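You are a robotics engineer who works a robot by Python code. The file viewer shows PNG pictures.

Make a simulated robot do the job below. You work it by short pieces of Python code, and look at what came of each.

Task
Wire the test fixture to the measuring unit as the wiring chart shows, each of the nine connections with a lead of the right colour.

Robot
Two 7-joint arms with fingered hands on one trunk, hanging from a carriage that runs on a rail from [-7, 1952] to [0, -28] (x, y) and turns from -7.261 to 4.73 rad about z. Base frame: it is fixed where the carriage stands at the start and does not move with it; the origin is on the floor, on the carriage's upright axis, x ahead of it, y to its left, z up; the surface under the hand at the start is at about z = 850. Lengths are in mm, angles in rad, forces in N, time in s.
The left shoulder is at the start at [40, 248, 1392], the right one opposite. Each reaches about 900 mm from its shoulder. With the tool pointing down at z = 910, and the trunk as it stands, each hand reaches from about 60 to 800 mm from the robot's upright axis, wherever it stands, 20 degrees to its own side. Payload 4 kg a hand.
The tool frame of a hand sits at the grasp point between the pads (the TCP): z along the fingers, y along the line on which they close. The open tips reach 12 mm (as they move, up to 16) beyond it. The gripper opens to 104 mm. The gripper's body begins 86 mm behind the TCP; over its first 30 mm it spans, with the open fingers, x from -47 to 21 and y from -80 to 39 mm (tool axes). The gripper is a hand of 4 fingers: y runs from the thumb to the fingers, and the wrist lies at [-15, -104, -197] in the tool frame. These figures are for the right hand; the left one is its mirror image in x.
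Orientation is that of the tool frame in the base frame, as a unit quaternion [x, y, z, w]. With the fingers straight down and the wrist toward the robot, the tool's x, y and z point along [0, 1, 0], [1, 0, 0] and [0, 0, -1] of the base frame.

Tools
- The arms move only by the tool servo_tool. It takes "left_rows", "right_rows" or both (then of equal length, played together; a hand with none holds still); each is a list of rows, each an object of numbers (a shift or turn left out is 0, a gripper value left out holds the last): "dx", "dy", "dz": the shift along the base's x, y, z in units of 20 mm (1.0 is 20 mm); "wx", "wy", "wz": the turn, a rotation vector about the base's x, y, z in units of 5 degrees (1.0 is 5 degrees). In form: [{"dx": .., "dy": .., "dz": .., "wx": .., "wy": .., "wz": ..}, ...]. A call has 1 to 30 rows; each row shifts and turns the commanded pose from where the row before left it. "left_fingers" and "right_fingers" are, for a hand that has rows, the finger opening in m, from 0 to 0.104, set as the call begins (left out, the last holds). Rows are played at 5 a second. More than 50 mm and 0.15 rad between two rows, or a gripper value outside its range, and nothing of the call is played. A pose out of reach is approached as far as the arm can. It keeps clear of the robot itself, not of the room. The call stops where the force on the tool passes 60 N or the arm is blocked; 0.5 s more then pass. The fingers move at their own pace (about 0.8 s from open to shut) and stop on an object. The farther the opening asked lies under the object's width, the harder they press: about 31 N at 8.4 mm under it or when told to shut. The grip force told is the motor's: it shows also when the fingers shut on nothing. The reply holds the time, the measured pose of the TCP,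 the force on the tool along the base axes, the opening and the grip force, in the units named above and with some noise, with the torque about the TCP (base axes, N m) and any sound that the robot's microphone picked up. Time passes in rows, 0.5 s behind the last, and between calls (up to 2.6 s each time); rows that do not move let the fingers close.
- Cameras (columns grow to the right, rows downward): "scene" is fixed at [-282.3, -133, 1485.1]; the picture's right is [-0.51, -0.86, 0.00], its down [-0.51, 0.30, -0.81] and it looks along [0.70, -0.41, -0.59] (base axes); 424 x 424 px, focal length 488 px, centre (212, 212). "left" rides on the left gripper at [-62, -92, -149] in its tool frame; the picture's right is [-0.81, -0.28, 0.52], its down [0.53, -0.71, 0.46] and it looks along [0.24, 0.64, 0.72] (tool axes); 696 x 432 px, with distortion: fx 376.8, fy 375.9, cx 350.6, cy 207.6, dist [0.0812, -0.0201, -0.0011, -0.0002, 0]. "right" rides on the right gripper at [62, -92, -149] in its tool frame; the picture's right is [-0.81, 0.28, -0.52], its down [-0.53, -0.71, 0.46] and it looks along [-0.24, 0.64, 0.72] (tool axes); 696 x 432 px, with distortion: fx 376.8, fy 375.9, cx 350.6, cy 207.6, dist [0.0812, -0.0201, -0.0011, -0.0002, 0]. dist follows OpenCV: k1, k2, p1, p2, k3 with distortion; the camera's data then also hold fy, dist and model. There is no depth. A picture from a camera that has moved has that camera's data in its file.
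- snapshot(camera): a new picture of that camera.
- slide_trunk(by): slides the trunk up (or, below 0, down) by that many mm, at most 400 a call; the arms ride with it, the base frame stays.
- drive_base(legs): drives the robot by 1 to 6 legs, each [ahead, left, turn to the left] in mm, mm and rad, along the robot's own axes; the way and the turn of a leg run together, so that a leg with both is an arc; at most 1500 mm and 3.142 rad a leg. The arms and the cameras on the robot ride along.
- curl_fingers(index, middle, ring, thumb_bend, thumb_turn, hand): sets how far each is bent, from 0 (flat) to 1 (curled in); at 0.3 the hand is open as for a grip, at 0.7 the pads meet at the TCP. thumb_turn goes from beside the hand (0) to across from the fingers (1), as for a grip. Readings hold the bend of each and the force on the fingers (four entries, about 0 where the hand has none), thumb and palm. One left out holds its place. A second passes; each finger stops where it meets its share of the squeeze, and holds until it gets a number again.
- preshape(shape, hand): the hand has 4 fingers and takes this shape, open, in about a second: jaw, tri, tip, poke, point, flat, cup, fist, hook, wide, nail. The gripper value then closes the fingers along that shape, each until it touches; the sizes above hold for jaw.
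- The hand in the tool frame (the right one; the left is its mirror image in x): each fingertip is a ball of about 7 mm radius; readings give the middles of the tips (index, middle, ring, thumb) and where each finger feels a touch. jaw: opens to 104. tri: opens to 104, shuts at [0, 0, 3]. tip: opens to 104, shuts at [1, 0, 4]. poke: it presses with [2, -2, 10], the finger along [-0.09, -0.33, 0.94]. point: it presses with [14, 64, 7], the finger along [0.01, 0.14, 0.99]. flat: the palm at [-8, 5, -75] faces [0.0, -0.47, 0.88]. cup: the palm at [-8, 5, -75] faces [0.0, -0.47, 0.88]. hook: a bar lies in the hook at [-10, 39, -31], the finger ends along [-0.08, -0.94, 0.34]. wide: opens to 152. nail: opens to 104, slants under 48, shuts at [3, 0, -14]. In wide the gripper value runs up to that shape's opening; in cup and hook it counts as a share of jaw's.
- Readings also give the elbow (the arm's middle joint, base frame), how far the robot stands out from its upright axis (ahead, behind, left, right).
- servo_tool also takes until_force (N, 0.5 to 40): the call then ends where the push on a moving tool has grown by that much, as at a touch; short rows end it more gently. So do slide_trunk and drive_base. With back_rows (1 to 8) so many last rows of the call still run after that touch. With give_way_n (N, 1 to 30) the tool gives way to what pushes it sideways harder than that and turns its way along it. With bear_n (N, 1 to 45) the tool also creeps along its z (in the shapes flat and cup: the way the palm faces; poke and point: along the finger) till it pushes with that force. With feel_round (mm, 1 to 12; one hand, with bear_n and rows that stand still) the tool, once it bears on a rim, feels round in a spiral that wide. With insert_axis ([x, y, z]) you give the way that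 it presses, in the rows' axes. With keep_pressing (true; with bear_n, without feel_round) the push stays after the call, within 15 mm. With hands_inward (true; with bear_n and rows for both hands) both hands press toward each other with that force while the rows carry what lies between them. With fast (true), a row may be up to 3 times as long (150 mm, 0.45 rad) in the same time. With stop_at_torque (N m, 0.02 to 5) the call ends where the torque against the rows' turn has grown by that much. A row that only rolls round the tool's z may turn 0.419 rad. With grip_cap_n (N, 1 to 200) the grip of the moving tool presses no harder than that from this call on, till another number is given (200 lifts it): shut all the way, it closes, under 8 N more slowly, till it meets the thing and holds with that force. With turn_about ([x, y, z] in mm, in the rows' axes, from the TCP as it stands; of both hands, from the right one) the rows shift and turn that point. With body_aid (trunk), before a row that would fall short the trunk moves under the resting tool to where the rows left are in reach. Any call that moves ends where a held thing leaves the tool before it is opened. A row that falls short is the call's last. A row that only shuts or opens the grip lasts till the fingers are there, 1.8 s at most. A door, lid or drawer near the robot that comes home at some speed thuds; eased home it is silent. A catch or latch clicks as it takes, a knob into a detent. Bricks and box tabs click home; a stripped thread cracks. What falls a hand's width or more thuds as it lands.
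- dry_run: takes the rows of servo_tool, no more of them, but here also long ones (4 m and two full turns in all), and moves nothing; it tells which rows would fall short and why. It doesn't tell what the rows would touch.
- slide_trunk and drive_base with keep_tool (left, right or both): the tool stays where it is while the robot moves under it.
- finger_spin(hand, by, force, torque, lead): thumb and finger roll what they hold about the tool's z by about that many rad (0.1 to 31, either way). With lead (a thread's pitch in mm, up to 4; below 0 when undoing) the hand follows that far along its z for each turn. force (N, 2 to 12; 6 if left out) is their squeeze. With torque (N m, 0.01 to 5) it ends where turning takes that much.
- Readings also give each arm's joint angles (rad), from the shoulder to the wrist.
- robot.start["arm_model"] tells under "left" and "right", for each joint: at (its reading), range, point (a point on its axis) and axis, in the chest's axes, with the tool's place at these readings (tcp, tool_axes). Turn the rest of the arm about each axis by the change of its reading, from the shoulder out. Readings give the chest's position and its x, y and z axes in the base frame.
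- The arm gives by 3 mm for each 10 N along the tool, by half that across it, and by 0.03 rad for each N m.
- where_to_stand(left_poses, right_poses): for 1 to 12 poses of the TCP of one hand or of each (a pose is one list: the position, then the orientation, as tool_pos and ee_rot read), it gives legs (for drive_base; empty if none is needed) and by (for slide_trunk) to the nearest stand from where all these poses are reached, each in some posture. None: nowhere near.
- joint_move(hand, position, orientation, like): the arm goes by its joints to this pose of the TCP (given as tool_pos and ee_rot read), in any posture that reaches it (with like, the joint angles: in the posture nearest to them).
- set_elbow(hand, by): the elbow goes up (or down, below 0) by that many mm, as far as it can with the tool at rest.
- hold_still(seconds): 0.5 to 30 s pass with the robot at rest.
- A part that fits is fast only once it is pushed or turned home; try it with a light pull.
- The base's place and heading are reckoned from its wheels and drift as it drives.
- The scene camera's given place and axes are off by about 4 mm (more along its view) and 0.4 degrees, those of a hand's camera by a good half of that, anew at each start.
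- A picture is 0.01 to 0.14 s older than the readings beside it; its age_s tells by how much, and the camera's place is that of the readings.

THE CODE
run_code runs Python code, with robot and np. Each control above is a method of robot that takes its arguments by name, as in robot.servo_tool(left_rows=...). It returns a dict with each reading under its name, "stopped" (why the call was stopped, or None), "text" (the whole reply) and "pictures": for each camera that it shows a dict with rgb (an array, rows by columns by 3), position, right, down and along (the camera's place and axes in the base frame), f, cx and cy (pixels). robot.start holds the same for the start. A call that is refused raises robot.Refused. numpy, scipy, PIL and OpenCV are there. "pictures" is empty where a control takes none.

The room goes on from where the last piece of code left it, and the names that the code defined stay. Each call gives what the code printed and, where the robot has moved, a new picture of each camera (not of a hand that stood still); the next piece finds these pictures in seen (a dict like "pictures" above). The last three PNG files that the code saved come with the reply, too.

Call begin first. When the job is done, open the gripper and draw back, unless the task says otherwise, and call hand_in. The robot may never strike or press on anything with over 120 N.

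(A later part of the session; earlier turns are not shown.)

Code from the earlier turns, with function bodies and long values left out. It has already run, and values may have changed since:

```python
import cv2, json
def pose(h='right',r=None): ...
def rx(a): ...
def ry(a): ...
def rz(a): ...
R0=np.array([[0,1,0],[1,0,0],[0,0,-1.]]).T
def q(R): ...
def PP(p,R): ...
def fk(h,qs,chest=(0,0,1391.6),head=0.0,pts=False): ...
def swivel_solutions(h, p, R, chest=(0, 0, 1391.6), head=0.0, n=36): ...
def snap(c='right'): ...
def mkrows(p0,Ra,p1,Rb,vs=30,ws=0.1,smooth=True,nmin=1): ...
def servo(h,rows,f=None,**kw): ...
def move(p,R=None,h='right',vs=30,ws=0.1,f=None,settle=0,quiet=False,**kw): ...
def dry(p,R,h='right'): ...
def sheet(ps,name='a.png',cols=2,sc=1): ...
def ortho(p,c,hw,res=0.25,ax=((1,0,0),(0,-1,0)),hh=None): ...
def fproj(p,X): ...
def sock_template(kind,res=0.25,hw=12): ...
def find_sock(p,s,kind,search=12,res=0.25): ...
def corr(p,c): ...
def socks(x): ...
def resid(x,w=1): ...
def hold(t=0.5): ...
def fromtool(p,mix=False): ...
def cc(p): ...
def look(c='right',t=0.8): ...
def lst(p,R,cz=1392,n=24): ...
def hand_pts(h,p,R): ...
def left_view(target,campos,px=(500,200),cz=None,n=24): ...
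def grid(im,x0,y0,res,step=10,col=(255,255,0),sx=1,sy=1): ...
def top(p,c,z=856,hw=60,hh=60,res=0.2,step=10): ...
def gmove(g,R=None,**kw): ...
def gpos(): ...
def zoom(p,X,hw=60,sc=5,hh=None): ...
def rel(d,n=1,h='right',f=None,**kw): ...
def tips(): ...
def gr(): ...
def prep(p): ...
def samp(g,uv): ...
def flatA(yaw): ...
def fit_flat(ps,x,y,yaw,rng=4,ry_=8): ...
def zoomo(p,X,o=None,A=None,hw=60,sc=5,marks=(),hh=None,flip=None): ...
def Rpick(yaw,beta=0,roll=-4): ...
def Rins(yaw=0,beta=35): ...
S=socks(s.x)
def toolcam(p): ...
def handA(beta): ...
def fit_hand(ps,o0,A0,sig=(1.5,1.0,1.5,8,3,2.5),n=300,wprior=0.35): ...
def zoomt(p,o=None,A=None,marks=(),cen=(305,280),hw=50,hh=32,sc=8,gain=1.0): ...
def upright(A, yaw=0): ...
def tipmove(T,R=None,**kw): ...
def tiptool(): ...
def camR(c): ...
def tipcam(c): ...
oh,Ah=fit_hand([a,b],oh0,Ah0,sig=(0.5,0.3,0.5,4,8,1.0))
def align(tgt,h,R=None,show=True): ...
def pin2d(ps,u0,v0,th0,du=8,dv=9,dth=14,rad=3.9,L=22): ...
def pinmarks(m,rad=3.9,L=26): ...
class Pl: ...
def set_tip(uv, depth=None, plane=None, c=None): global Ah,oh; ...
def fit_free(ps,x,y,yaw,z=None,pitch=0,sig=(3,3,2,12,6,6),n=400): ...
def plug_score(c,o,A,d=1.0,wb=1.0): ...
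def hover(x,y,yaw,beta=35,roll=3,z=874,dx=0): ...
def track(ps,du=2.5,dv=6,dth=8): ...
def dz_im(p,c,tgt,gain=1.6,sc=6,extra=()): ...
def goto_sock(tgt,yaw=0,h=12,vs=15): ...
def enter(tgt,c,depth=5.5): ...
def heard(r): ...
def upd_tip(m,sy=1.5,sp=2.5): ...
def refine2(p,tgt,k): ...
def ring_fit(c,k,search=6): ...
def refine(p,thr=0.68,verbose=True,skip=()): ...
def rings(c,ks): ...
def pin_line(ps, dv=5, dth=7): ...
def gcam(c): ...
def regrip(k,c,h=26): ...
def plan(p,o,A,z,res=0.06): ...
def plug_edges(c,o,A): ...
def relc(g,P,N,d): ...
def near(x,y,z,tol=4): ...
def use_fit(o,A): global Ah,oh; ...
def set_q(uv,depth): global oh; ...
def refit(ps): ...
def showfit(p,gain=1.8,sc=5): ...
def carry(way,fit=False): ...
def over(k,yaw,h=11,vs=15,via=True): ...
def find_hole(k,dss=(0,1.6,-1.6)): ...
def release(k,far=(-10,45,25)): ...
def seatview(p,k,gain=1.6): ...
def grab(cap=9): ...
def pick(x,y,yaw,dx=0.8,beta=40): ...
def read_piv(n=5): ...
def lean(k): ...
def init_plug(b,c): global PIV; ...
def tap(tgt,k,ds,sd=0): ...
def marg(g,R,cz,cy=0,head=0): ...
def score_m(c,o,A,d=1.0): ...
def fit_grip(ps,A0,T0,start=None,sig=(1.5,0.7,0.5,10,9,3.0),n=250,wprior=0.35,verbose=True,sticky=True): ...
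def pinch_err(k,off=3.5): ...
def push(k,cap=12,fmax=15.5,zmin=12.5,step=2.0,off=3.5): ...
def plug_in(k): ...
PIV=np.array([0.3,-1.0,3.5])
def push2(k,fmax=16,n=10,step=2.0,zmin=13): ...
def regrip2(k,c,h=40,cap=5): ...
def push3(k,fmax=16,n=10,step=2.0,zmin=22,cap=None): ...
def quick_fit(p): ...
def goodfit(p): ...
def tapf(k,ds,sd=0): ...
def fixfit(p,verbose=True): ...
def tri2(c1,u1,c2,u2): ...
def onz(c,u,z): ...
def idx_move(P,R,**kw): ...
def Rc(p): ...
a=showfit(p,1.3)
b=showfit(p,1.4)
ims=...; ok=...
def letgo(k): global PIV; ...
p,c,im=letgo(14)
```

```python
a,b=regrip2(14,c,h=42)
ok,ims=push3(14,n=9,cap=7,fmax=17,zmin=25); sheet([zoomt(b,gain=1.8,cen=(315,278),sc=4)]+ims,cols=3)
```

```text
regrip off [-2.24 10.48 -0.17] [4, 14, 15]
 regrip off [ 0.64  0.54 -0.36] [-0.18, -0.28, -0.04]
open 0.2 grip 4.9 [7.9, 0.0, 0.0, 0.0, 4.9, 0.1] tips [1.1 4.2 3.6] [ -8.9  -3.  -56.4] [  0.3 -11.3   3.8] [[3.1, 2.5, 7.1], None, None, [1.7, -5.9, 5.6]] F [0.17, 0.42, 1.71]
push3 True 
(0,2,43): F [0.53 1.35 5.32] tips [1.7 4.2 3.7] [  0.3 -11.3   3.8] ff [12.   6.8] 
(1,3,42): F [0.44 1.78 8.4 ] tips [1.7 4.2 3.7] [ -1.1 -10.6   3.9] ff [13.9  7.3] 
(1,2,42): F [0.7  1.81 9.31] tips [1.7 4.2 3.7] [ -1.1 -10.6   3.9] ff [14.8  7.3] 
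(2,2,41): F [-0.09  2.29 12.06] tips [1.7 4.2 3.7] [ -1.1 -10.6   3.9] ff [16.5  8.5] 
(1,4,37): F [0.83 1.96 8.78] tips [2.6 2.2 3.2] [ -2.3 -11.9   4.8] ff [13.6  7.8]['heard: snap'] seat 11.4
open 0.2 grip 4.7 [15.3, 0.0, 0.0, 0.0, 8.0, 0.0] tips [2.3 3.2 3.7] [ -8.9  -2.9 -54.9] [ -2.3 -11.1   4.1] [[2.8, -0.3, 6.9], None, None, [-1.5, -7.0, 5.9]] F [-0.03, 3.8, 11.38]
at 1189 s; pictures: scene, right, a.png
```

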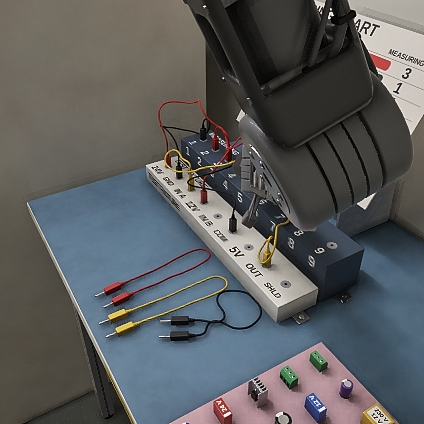

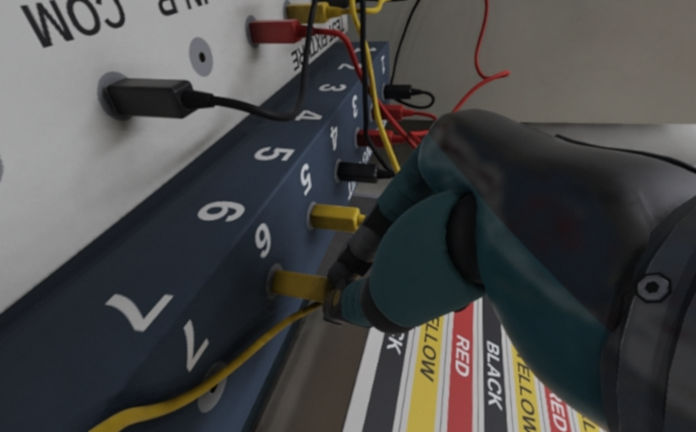

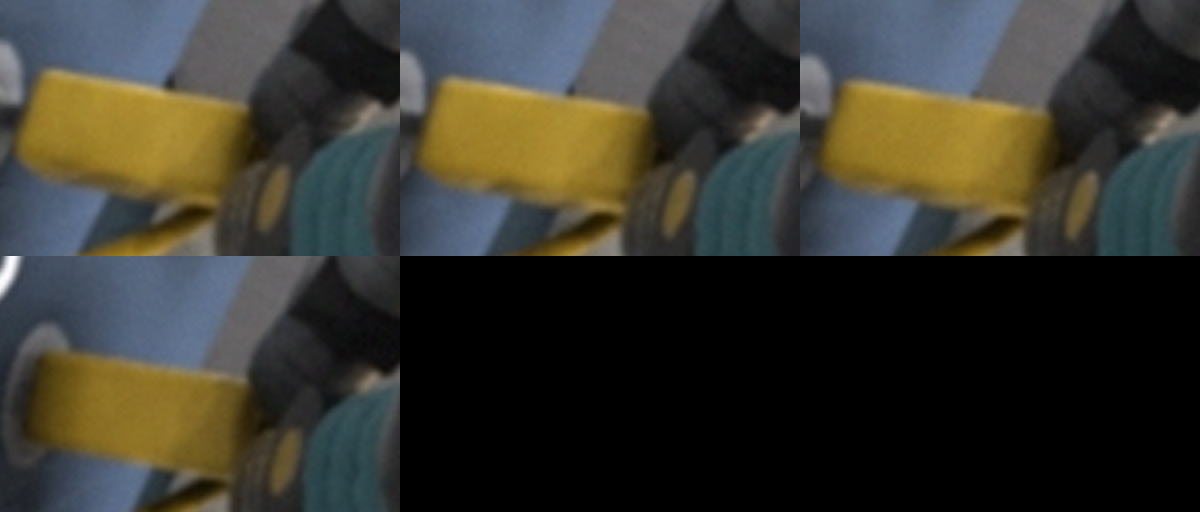

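```python
r=rel((0,0,3),2)
p=release(14,far=(0,55,15)); a=seatview(p,14)
r=rel((-20,75,10),5,until_force=4); print(gpos()); p=look()
r=gmove((290,-380,1010),rx(-15)@R0,quiet=True,until_force=4)
r=gmove((270,-310,950),Rpick(0,15,0),f=0.019,quiet=True,until_force=4); b=look()
l=snap('left'); s=snap('scene')
sheet([a,p['rgb'],zoomt({'rgb':l['rgb'][::-1,::-1].copy()},cen=(230,340),hw=130,hh=85,sc=2.6),zoomt(s,cen=(260,235),hw=85,hh=55,sc=4)])
```

```text
[ 307.39 -480.52 1020.7 ]
at 1211 s; pictures: scene, right, a.png
```

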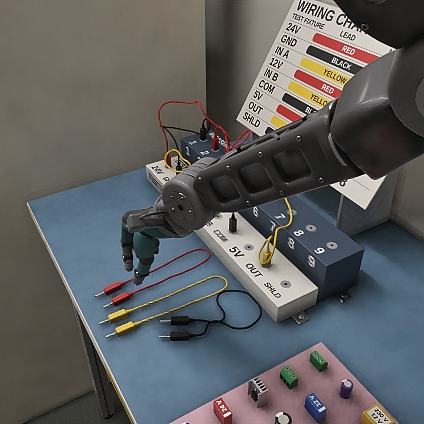

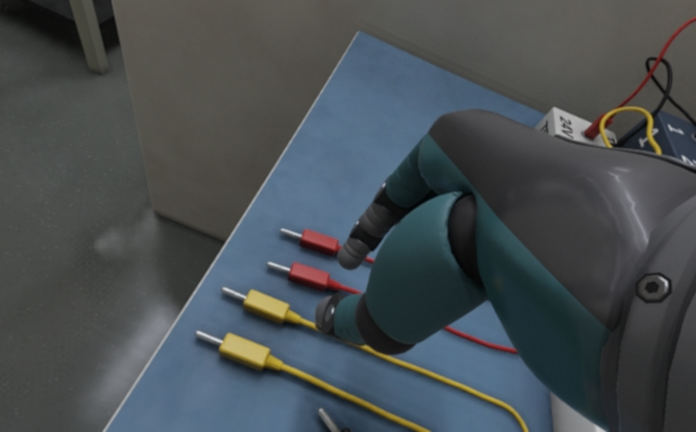

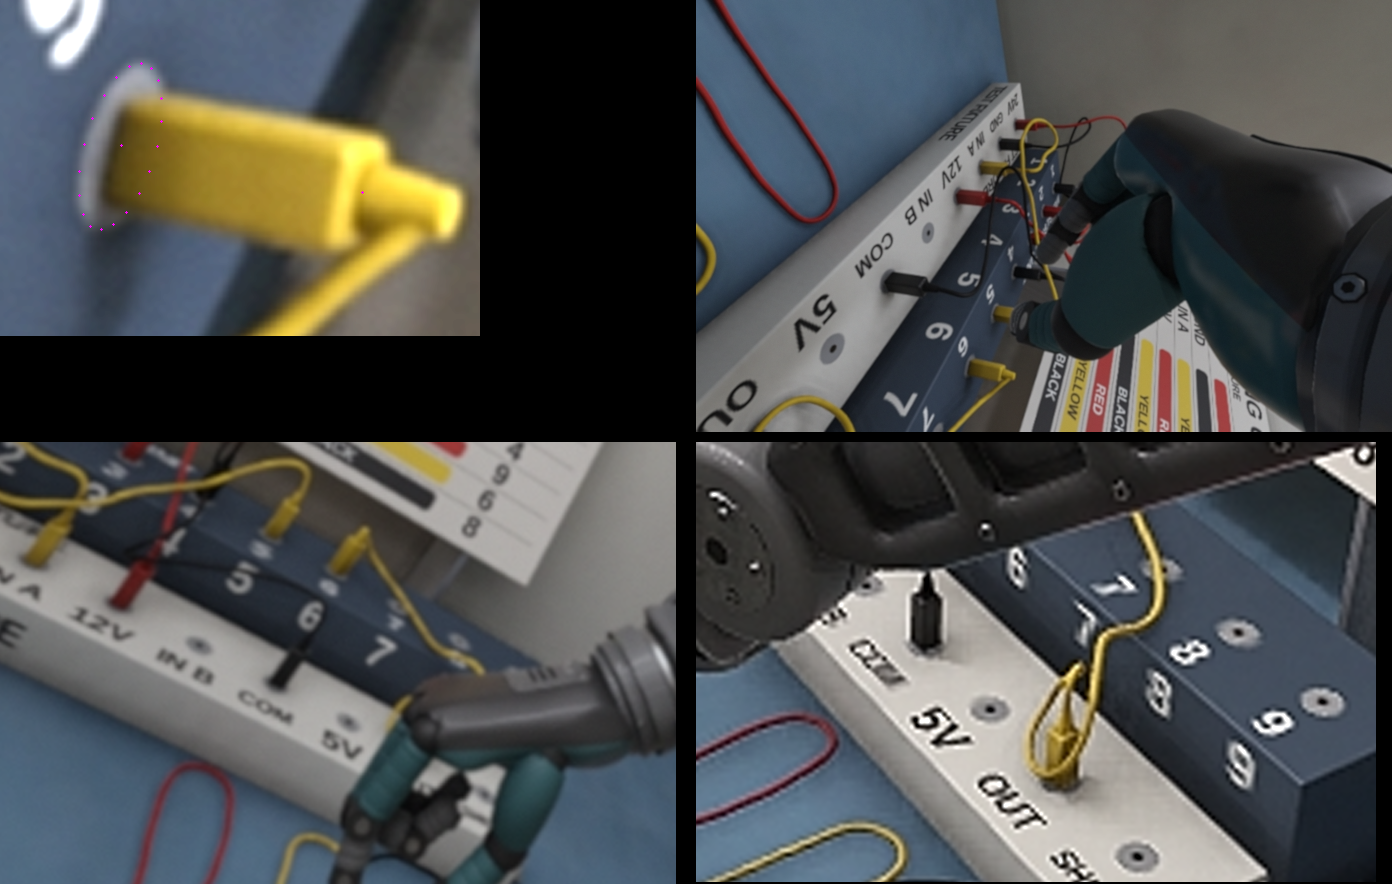

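```python
def yel(p):
    a=p['rgb'].astype(float); return cv2.GaussianBlur((a[...,0]+a[...,1])/2-a[...,2],(0,0),0.7)
def trace(c1,pts,views,zr=(880,1030),fn=yel):
    out=[]
    for u in pts:
        zs=np.arange(*zr,1.0); X=np.array([onz(c1,u,z) for z in zs]); sc=[]
        for c2 in views:
            m=fn(c2); uv=fproj(c2,X); ok=(uv[:,0]>0)&(uv[:,0]<695)&(uv[:,1]>0)&(uv[:,1]<431)
            s_=np.zeros(len(zs)); s_[ok]=m[uv[ok,1].round().astype(int),uv[ok,0].round().astype(int)]; sc.append(s_)
        res=[]
        for s_ in sc:
            pk=[i for i in range(1,len(zs)-1) if s_[i]>25 and s_[i]==s_[max(0,i-5):i+6].max()]
            res.append([tuple(int(t) for t in X[i].round()) for i in pk][:4])
        print(u,res)
trace(cc(s),[(286,198.3),(289,205),(290.5,212),(289.8,223.3),(278.5,227.8),(274.8,244.5),(272.3,257),(263.5,262.5),(258.5,255.8)],[cc(l),cc(p)])
```

```text
(286, 198.3) [[(337, -667, 928), (336, -666, 929), (312, -646, 950), (311, -645, 951)], [(313, -647, 949)]]
(289, 205) [[(297, -642, 945), (296, -641, 946)], [(298, -643, 944)]]
(290.5, 212) [[(282, -634, 941), (281, -633, 942)], []]
(289.8, 223.3) [[(259, -616, 936)], []]
(278.5, 227.8) [[(248, -581, 947)], []]
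(274.8, 244.5) [[], [(270, -594, 887)]]
(272.3, 257) [[], []]
(263.5, 262.5) [[], [(244, -551, 881)]]
(258.5, 255.8) [[], [(256, -547, 890)]]
at 1211 s; pictures: none, as the robot has not moved
```

```python
r=gmove((290,-400,1010),rx(-15)@R0,f=0.002,quiet=True,until_force=4)
Rn=Rins(5,52)
r=gmove((292,-500,1020),Rn,quiet=True,until_force=4)
r=gmove((292,-605,985),Rn,vs=15,quiet=True,until_force=3)
r=gmove((290,-612,953),Rn,vs=8,quiet=True,until_force=2)
p=look(); c,ob=refine(p,skip=(15,)); print(gcam(c),gpos()); gr()
```

```text
socks [4, 6] [1. 1.] x [-0.4  -1.8  -0.33  1.61 -0.48  1.16] res [0.02 0.08]
[ 290.34 -610.74  952.14] [ 289.95 -610.2   952.35]
open 0.0 grip 4.4 [0.1, 0.1, 0.0, 0.0, 0.0, 0.0] tips [1.2 5.3 3.3] [ -8.7  -1.4 -57.1] [ 0.2 -4.3  2.5] None F [0.16, -0.38, 0.25]
at 1228 s; pictures: scene, right
```

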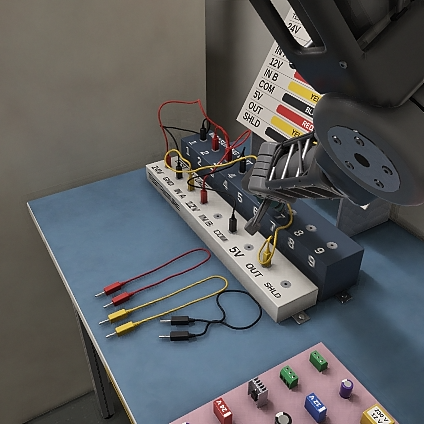

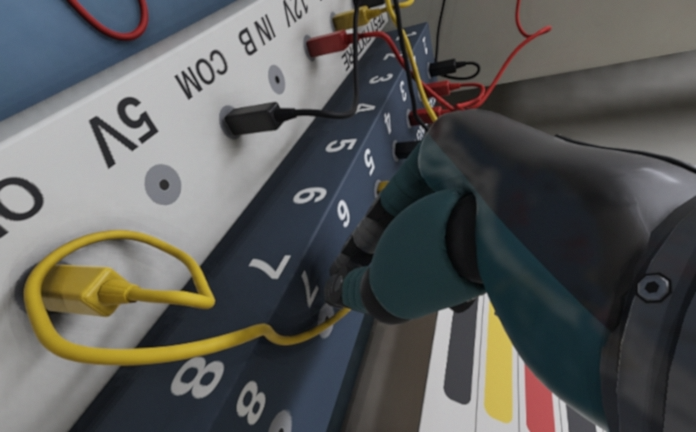

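```python
r=rel((-2,0,-12),6,until_force=1.5); r=rel((0,0,1.5),1); r=hold(0.5); print(gpos(),r['right_mean force'])
r=rel((-10,-40,0),10,until_force=3); r=hold(0.5); print(gpos(),r['right_mean force']); a=snap()
r=rel((3,18,4),4); r=rel((5,20,35),4,until_force=3); p=look(t=1.5); s=snap('scene')
sheet([zoomt(a,cen=(310,310),hw=110,hh=80,sc=3,gain=1.5),zoomt(p,cen=(290,310),hw=110,hh=80,sc=3,gain=1.5)])
```

```text
STOPPED: stopped in row 6 (right hand): the force on the tool changed by as much as was asked; the commanded pose now lies on the row's line, as far along as the tool got
[ 287.65 -609.8   944.75] [0.37, 0.2, -0.08]
[ 280.06 -651.2   946.95] [0.66, 0.08, 0.33]
at 1238 s; pictures: scene, right, a.png
```

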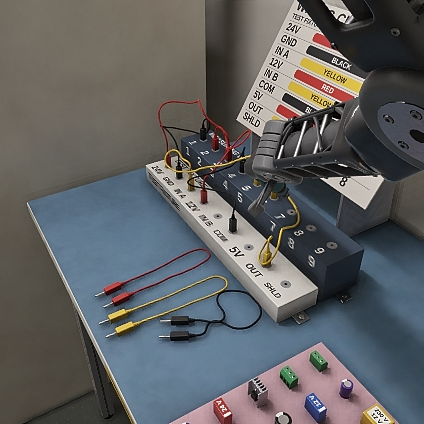

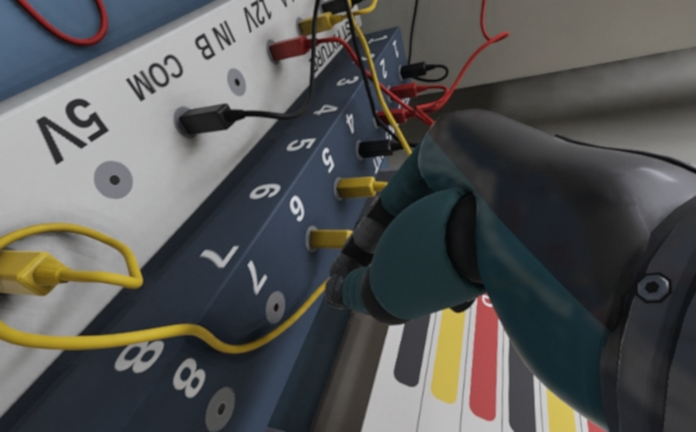

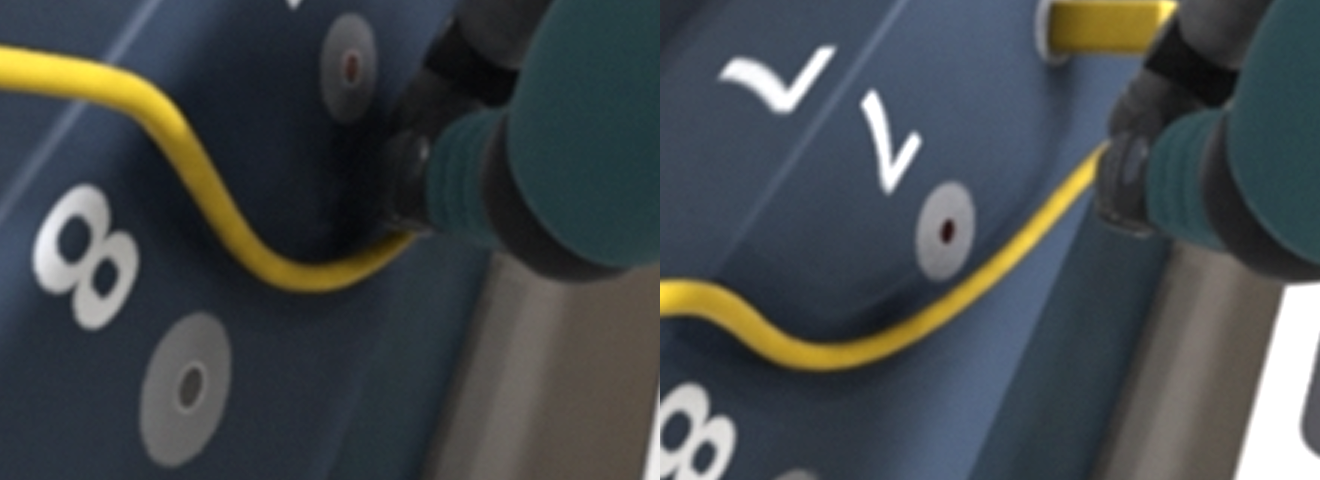

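```python
r=gmove((290,-520,1025),Rn,quiet=True,until_force=3)
r=gmove((290,-390,1010),rx(-15)@R0,quiet=True,until_force=4)
r=gmove((268,-312,940),Rpick(0,15,0),f=0.019,quiet=True,until_force=4); a=look()
v,o,A,sc=fit_flat([a],283,-279,0,rng=8,ry_=15); print(v,sc); im0=zoomo(a,o,o,A,hw=50,hh=35,sc=4)
ok,ims=pick(*v,dx=0.8); print(ok); sheet([im0]+ims)
```

```text
right at [ 267.4 -315.   940.8] err [-0.6 -1.8 -2.5] 0.18 deg F [0.3, 0.7, -0.2] q [-0.61  0.71 -0.27  1.66  0.45 -0.19  0.46] el [-81.3, -452.2, 1371.0]
[ 283.23 -277.6    -0.82] 27.31497168601683
plug [ 282.92 -278.26   -0.44] score 22.3 shift [ -1.09  -1.01 -19.05] gpos [ 283.21 -279.53  875.3 ] gcam [ 284.8  -279.56  874.55]
open 16.8 grip 0.1 [6.7, 0.1, 0.1, 0.1, 0.0, 0.1] tips [-0.4 15.   3.9] [ -8.4  -3.  -47.6] [ -0.1 -16.7   3. ] [[-4.8, 15.9, 11.1], None, None, None] F [-0.87, 0.05, 2.76]
down [ 282.81 -280.51  859.63] drift [0.7  0.03]
shut [ 284.51 -280.91  860.93] [9.4, 0.0, 0.0, 0.0, 5.5, 0.0]
open 5.2 grip 4.4 [5.2, 0.0, 0.0, 0.0, 5.1, 0.0] tips [ 0.4 10.4  4.9] [ -7.8  -3.2 -55.1] [  0.3 -11.6   3.8] [[0.8, 5.9, 3.2], None, None, [0.8, -5.9, 2.2]] F [0.17, 0.05, 0.01]
fit [-27.1 -27.1 -27.5 -27.1] [ 0.96  0.31 -0.1  -1.54 -0.41 -2.35] depth 206.5 [274.1 276.8] beta 40.7 yaw -2.4
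pinch 19.3 from the front [ 0.3  -0.81  3.5 ]
fit [-25.4 -25.4 -25.2 -20.2] [ 0.6   0.08 -0.02  1.36 -3.57  0.26] depth 209.0 [275.76 276.71] beta 43.9 yaw 0.2
True
at 1268 s; pictures: scene, right, a.png
```

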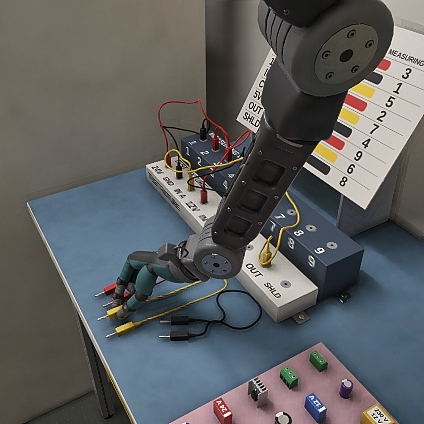

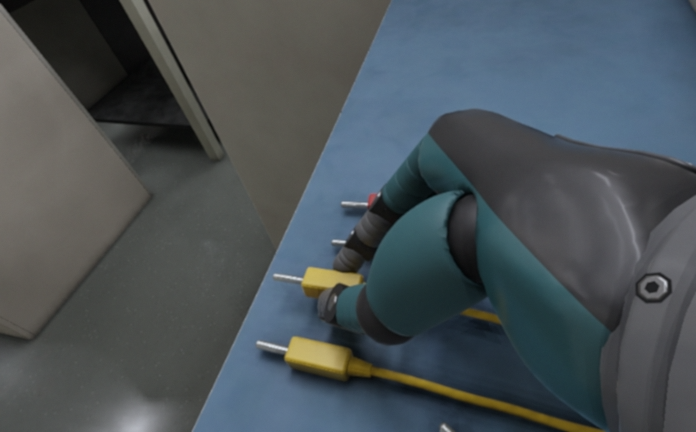

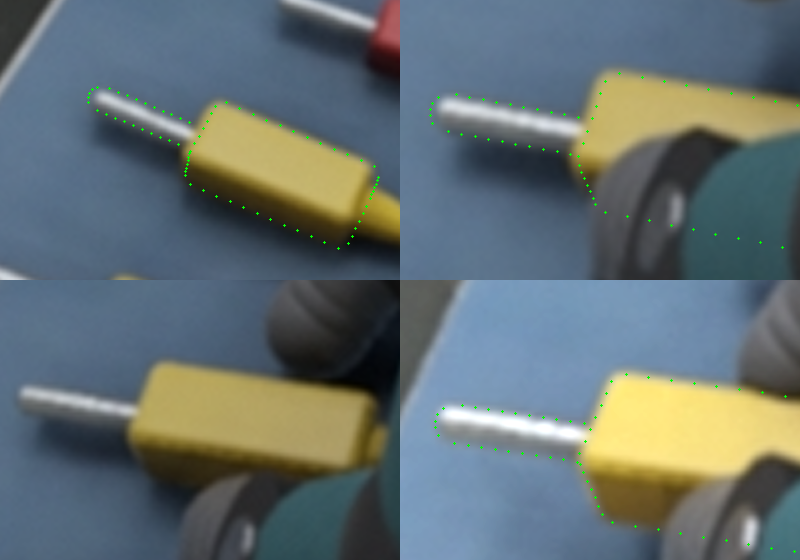

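```python
p=carry([((285,-305,915),rx(10)@R0),((330,-385,975),rx(-25)@R0),((396,-470,968),Rins(0,40))])
c,ob=refine(p); l=snap('left'); s=snap('scene')
sheet([showfit(p,1.2),zoomt(p,gain=1.4,cen=fproj(c,S[4]+[0,0,30])[0],hw=110,hh=80,sc=3,marks=np.r_[rings(c,[4]),fproj(c,[S[4]+[0,0,z] for z in range(0,71,5)])])])
```

```text
open 4.3 grip 3.6 [4.9, 0.0, 0.0, 0.0, 5.0, 0.1] tips [ 0.3 11.3  5.2] [ -7.8  -3.2 -55.1] [ -0.4 -12.2   3. ] [[1.4, 5.8, 5.2], None, None, [0.0, -6.0, 2.7]] F [-0.16, 0.25, -0.41]
fit [-30.1 -30.1 -30.1 -30.1] [ 1.63  0.09 -0.03  3.6  -3.68  1.14] depth 209.8 [274.6 275.6] beta 44.0 yaw 1.1
socks [4] [1.] x [ 0.49  0.44 -0.   -0.83  0.9  -0.48] res [0.03]
at 1276 s; pictures: scene, right, a.png
```

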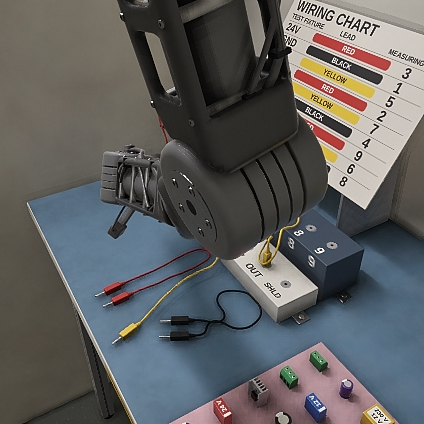

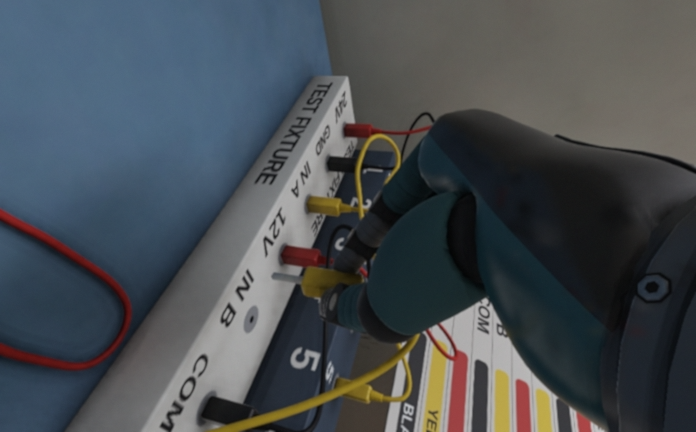

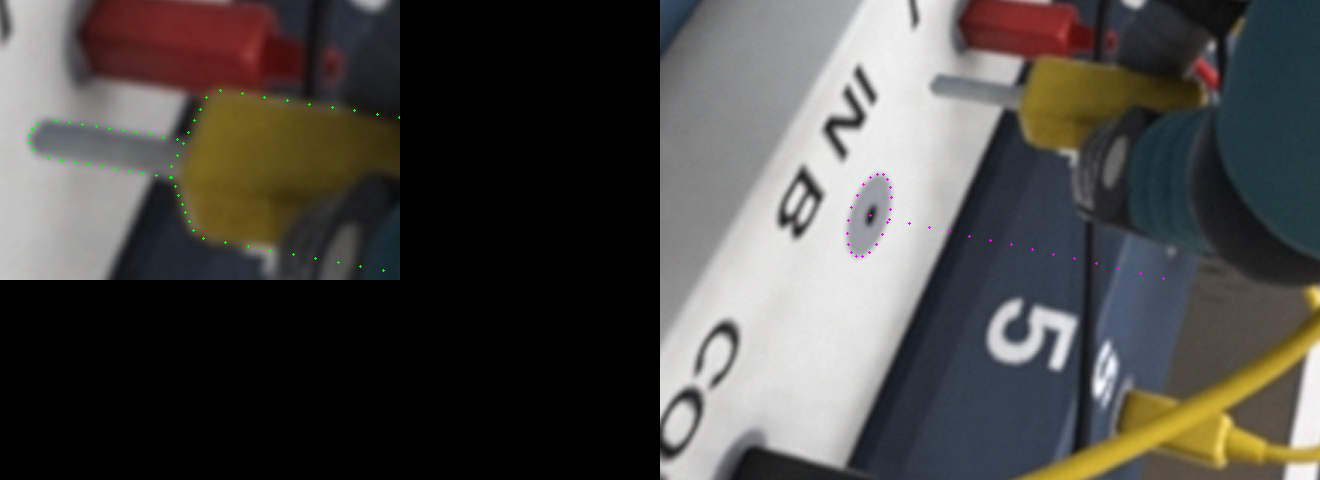

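```python
p0=p
fixfit(p); print(Pl.depth)
Pl.iyaw=0
r=tipmove((396,-505,908),upright(Ah,0),vs=10,quiet=True,until_force=2.5); p1=look()
r=tipmove(S[4]+[0,0,14],upright(Ah,0),vs=5,quiet=True,until_force=2.5); p=look(t=1.0); gr()
fixfit(p); print(Pl.depth)
sheet([zoomt(p1,cen=(310,290),hw=90,hh=70,sc=3.5,gain=1.4),zoomt(p,cen=(310,290),hw=90,hh=70,sc=3.5,gain=1.4),showfit(p,1.3)])
```

```text
fit [-28.  -28.2 -28.1 -28.1] [ 0.95 -0.39 -0.03  2.4  -1.06  0.43] depth 207.8 [273.67 275.33] beta 41.4 yaw 0.4
205.3680466287889
open 4.4 grip 3.6 [4.6, 0.0, 0.1, 0.0, 4.7, 0.1] tips [ 0.3 11.3  5.2] [ -7.8  -3.2 -55.1] [ -0.4 -12.2   3. ] [[1.3, 6.4, 4.8], None, None, [0.1, -5.5, 3.7]] F [-0.29, -0.08, -0.02]
fit [-27.1 -27.3 -27.2 -27.4] [ 0.88  0.18 -0.08  2.91 -0.02 -0.51] depth 207.2 [273.25 274.62] beta 40.3 yaw -0.6
204.76648463069952
at 1282 s; pictures: scene, right, a.png
```

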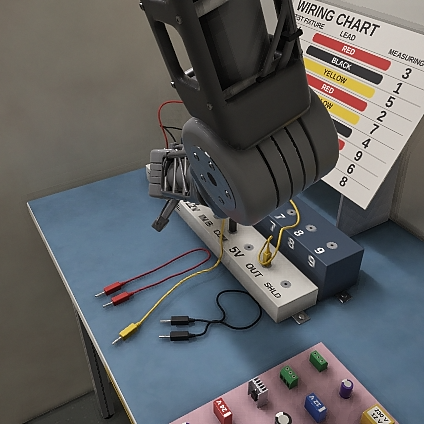

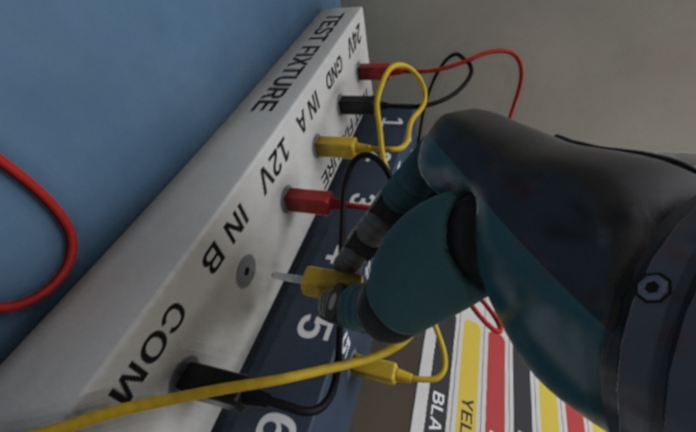

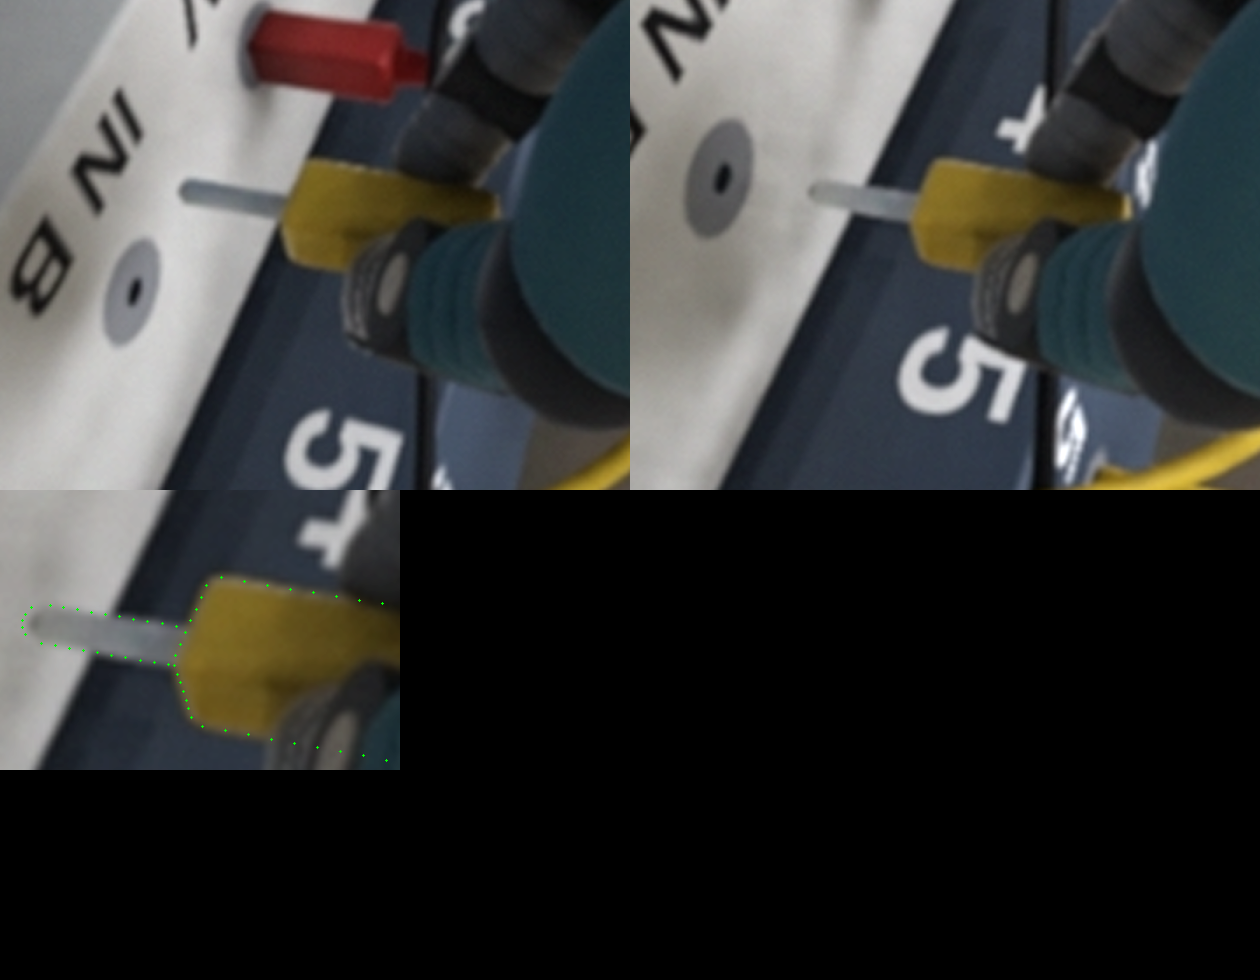

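```python
ok,ims=tapf(4,0.3); print(ok)
if ok:
    ok,im2=push(4); ims+=im2
sheet(ims,cols=3)
```

```text
e along 0.6 side 0.4 z 13.7 [4]
   e along -0.9 side -0.0 z 3.4 [4]
 tap ds 0.3 -> along 0.3 side -0.5 z -6.0 [0.37, -0.11, 0.73]
True
push True (1,-1,32):2.2 (1,-2,30):2.8 (-0,0,29):2.4 (1,-1,26):2.7 (0,0,26):5.8 (0,0,25):7.8 (0,1,23):9.8 (1,-0,21):12.1 (-0,1,19):8.2['heard: snap'] seat 9.7 seat 12.1
open 4.5 grip 12.1 [12.0, 0.0, 0.0, 0.0, 13.7, 0.0] tips [0.5 9.6 4.6] [ -8.4  -3.3 -57.9] [  0.2 -10.9   3. ] [[0.9, 6.5, 4.4], None, None, [0.2, -5.4, 3.4]] F [-1.32, 0.61, 12.14]
at 1300 s; pictures: scene, right, a.png
```

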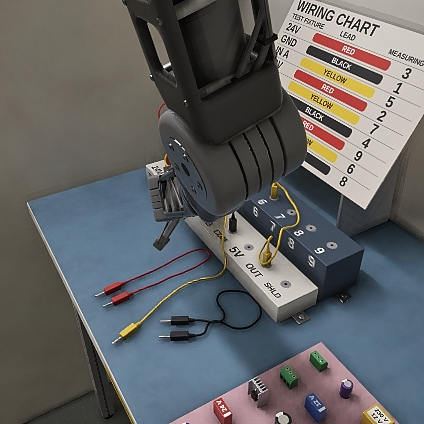

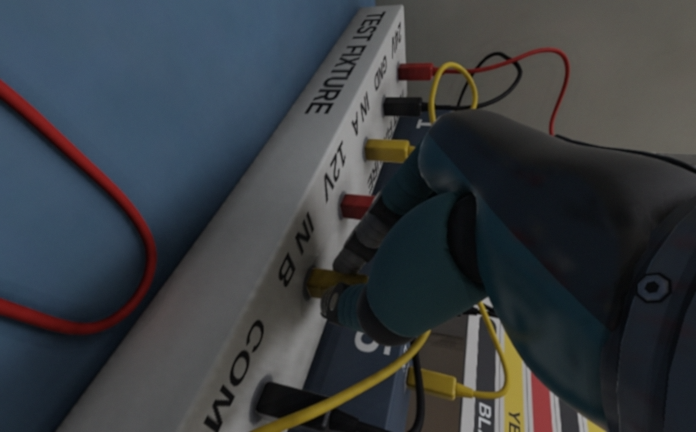

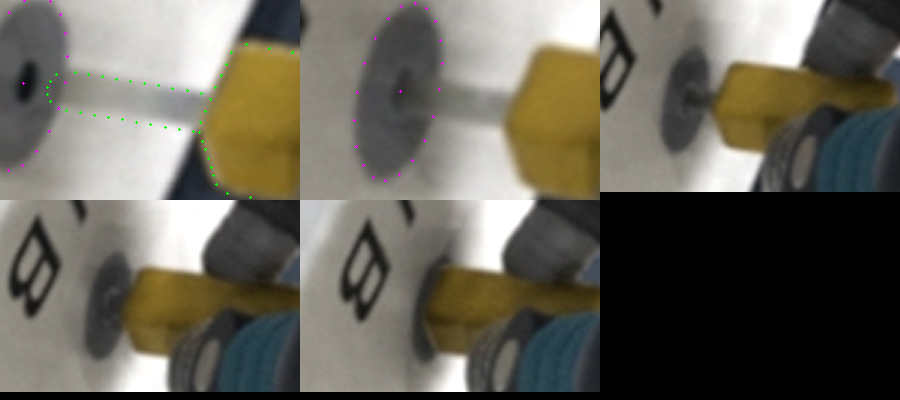

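```python
r=rel((0,0,3),2)
p=release(4,far=(5,40,40)); a=seatview(p,4)
r=gmove((350,-400,1020),rx(-20)@R0,quiet=True,until_force=4)
r=gmove((240,-315,945),Rpick(0,15,0),f=0.019,quiet=True,until_force=4); b=look()
v,o,A,sc=fit_flat([b],251,-283,5,rng=10,ry_=25); print(v,sc)
sheet([a,zoomo(b,o,o,A,hw=60,hh=40,sc=4),top(b,(260,-310),hw=80,hh=70,res=0.4)],cols=3)
```

```text
right at [ 241.  -314.3  945.4] err [ 1.   1.9 -2.9] 0.26 deg F [-0.3, 0.1, 0.1] q [-0.71  0.65 -0.18  1.71  0.55 -0.18  0.3 ] el [-109.3, -441.8, 1380.4]
[ 243.19 -279.36   17.44] 27.695717011987945
at 1321 s; pictures: scene, right, a.png
```

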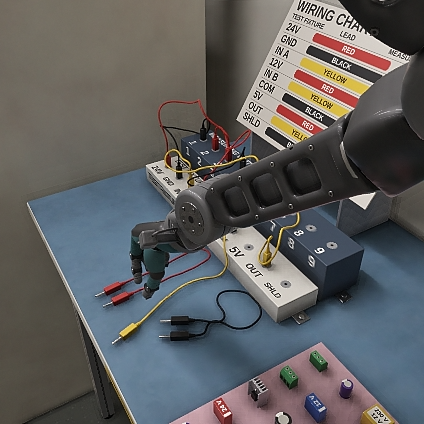

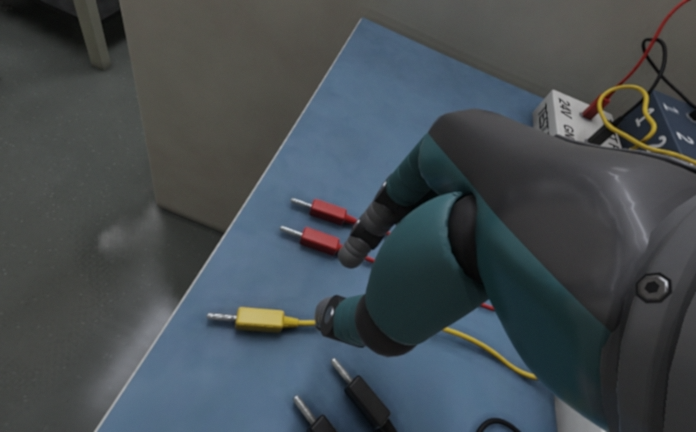

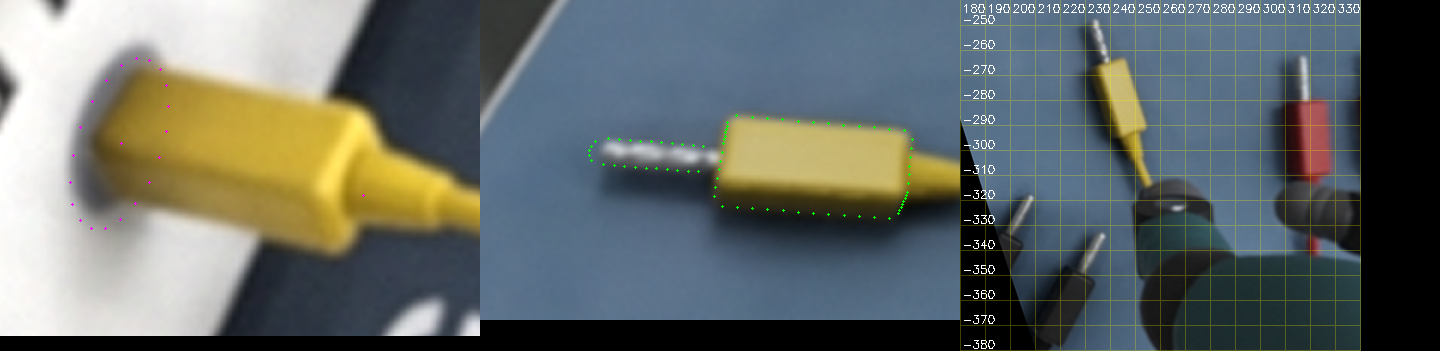

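```python
gmove((245,-300,925),Rpick(12,30,2),quiet=True,until_force=4)
ok,ims=pick(*v,dx=0.8); print(ok)
if ok:
    p=carry([((255,-305,915),rz(10)@rx(10)@R0),((330,-385,985),rx(-25)@R0),((372,-480,1025),Rins(5,40))])
    l=snap('left'); ims=[ims[2],showfit(p,1.2),zoomt({'rgb':l['rgb'][::-1,::-1].copy()},cen=(200,320),hw=140,hh=100,sc=2.4)]
sheet(ims,cols=2)
```

```text
plug [ 243.07 -281.52   15.5 ] score 20.7 shift [ -2.42  -1.32 -19.83] gpos [ 246.14 -281.48  874.81] gcam [ 246.88 -282.21  875.33]
open 18.5 grip 0.1 [4.4, 0.1, 0.1, 0.1, 0.0, 0.1] tips [-0.3 17.1  4.4] [ -8.4  -4.3 -46.5] [ -0.5 -18.2   3. ] [[-4.9, 17.1, 10.6], None, None, None] F [0.2, 0.19, 3.46]
down [ 244.51 -281.64  859.92] drift [0.79 1.15]
shut [ 243.81 -283.65  858.71] [9.0, 0.1, 0.0, 0.2, 7.3, 0.0]
open 3.4 grip 4.2 [4.9, 0.0, 0.1, 0.0, 4.8, 0.1] tips [ 1.1 10.8  4.6] [ -7.9  -3.2 -54.5] [  0.5 -12.3   3.5] [[0.6, 5.5, 5.0], None, None, [-0.1, -6.0, 4.6]] F [-0.09, 0.16, -0.03]
fit [-21.8 -21.7 -21.9 -22.2] [ 0.89  0.91  0.17  0.99 -0.43 -3.98] depth 206.3 [273.94 277.45] beta 40.4 yaw -3.9
pinch 19.2 from the front [ 0.3  -0.83  3.5 ]
fit [-22.2 -22.1 -22.2 -18.9] [-0.17  0.57  0.06  1.15 -5.3  -0.89] depth 209.2 [277.79 278.22] beta 45.3 yaw -0.8
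True
open 4.8 grip 3.9 [5.4, 0.0, 0.1, 0.0, 5.5, 0.0] tips [1.2 9.7 4.6] [ -7.9  -3.2 -54.5] [ -1.  -12.4   2.5] [[0.3, 6.3, 4.2], None, None, [0.5, -5.7, 4.1]] F [0.13, 0.19, -0.29]
fit [-26.1 -27.1 -27.2 -26.9] [-0.06  0.27 -0.22 -0.14 -1.54 -2.07] depth 206.8 [274.81 276.88] beta 41.5 yaw -2.0
at 1344 s; pictures: scene, right, a.png
```

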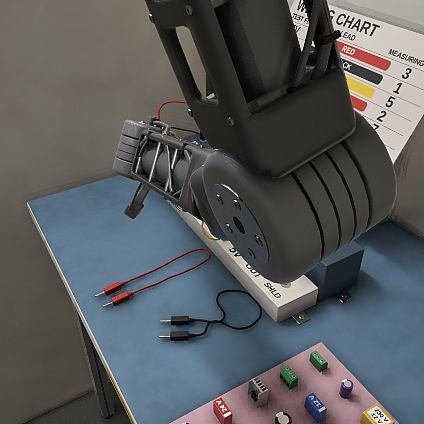

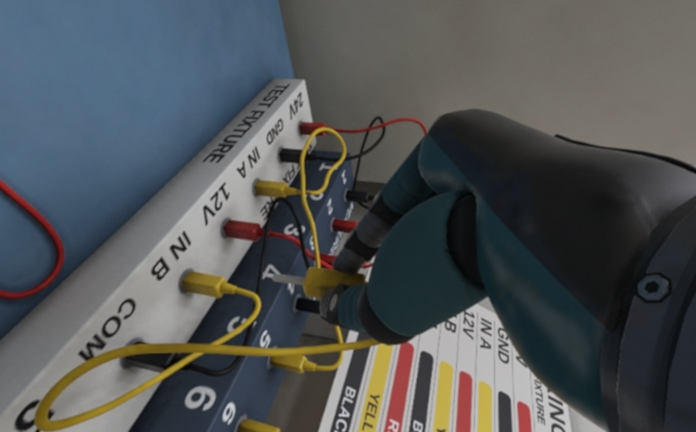

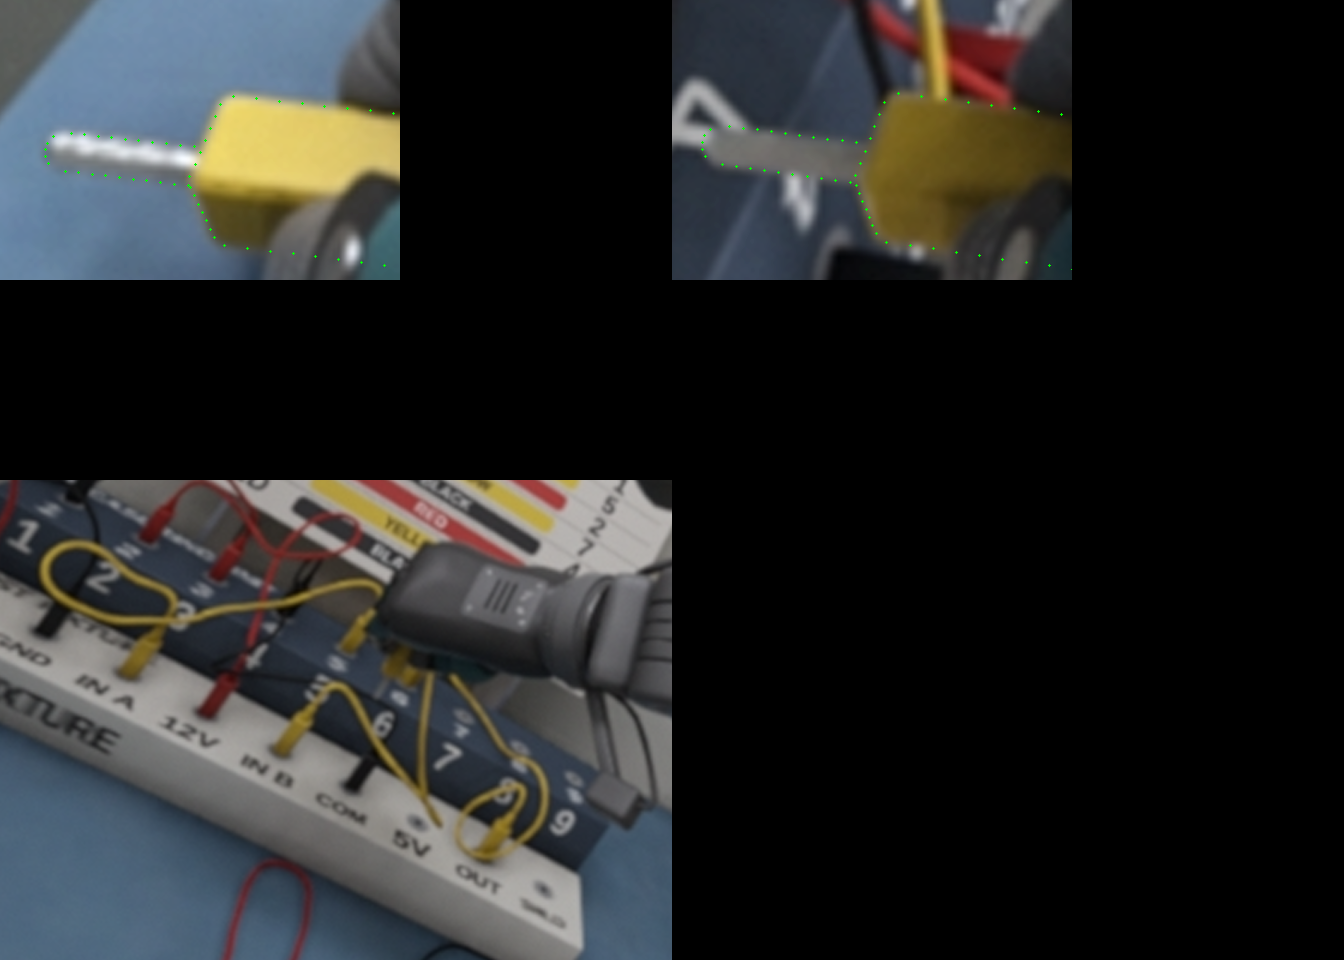

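```python
fixfit(p)
r=tipmove((368,-590,1020),upright(Ah,5),vs=12,quiet=True,until_force=2.5); p1=look(); gr()
r=tipmove((290,-615,995),upright(Ah,5),vs=10,quiet=True,until_force=2.5); p2=look()
p,c=over(15,5); l=snap('left'); fixfit(p); print(Pl.depth)
sheet([p1,p2,showfit(p,1.4),zoomt({'rgb':l['rgb'][::-1,::-1].copy()},cen=(220,320),hw=140,hh=90,sc=2.4)])
```

```text
fit [-27.2 -27.2 -27.  -27. ] [-0.06  0.36 -0.12 -0.09 -0.05 -3.21] depth 205.9 [273.72 276.97] beta 40.0 yaw -3.1
open 2.4 grip 4.2 [5.1, 0.0, 0.0, 0.0, 5.1, 0.0] tips [1.2 9.7 4.6] [ -8.4  -3.  -56. ] [ -0.3 -11.7   3.6] [[1.1, 6.1, 4.9], None, None, [-0.7, -6.3, 4.1]] F [-0.05, -0.02, -0.28]
open 2.3 grip 3.4 [5.1, 0.0, 0.0, 0.0, 5.1, 0.1] tips [1.2 9.7 4.6] [ -8.4  -3.  -56. ] [ -0.3 -11.7   3.6] [[0.5, 7.1, 4.3], None, None, [0.2, -6.0, 3.8]] F [-0.07, 0.34, -0.44]
socks [6, 15, 16] [1.   0.86 1.  ] x [ 0.76 -0.36  0.3   1.18  0.45 -1.98] res [0.1  0.24 0.23]
fit [-27.1 -27.5 -27.1 -27.1] [ 0.7   0.18  0.04 -1.89 -0.94  0.34] depth 207.7 [274.54 274.21] beta 40.9 yaw 0.4
tip-target [ 1.59 -0.27 12.06] tilt 3.3
fit [-27.4 -27.6 -27.  -27.1] [ 0.53  0.16  0.11  0.24 -0.05 -0.01] depth 207.2 [274.27 274.07] beta 40.0 yaw 0.1
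204.76760528146167
at 1360 s; pictures: scene, right, a.png
```

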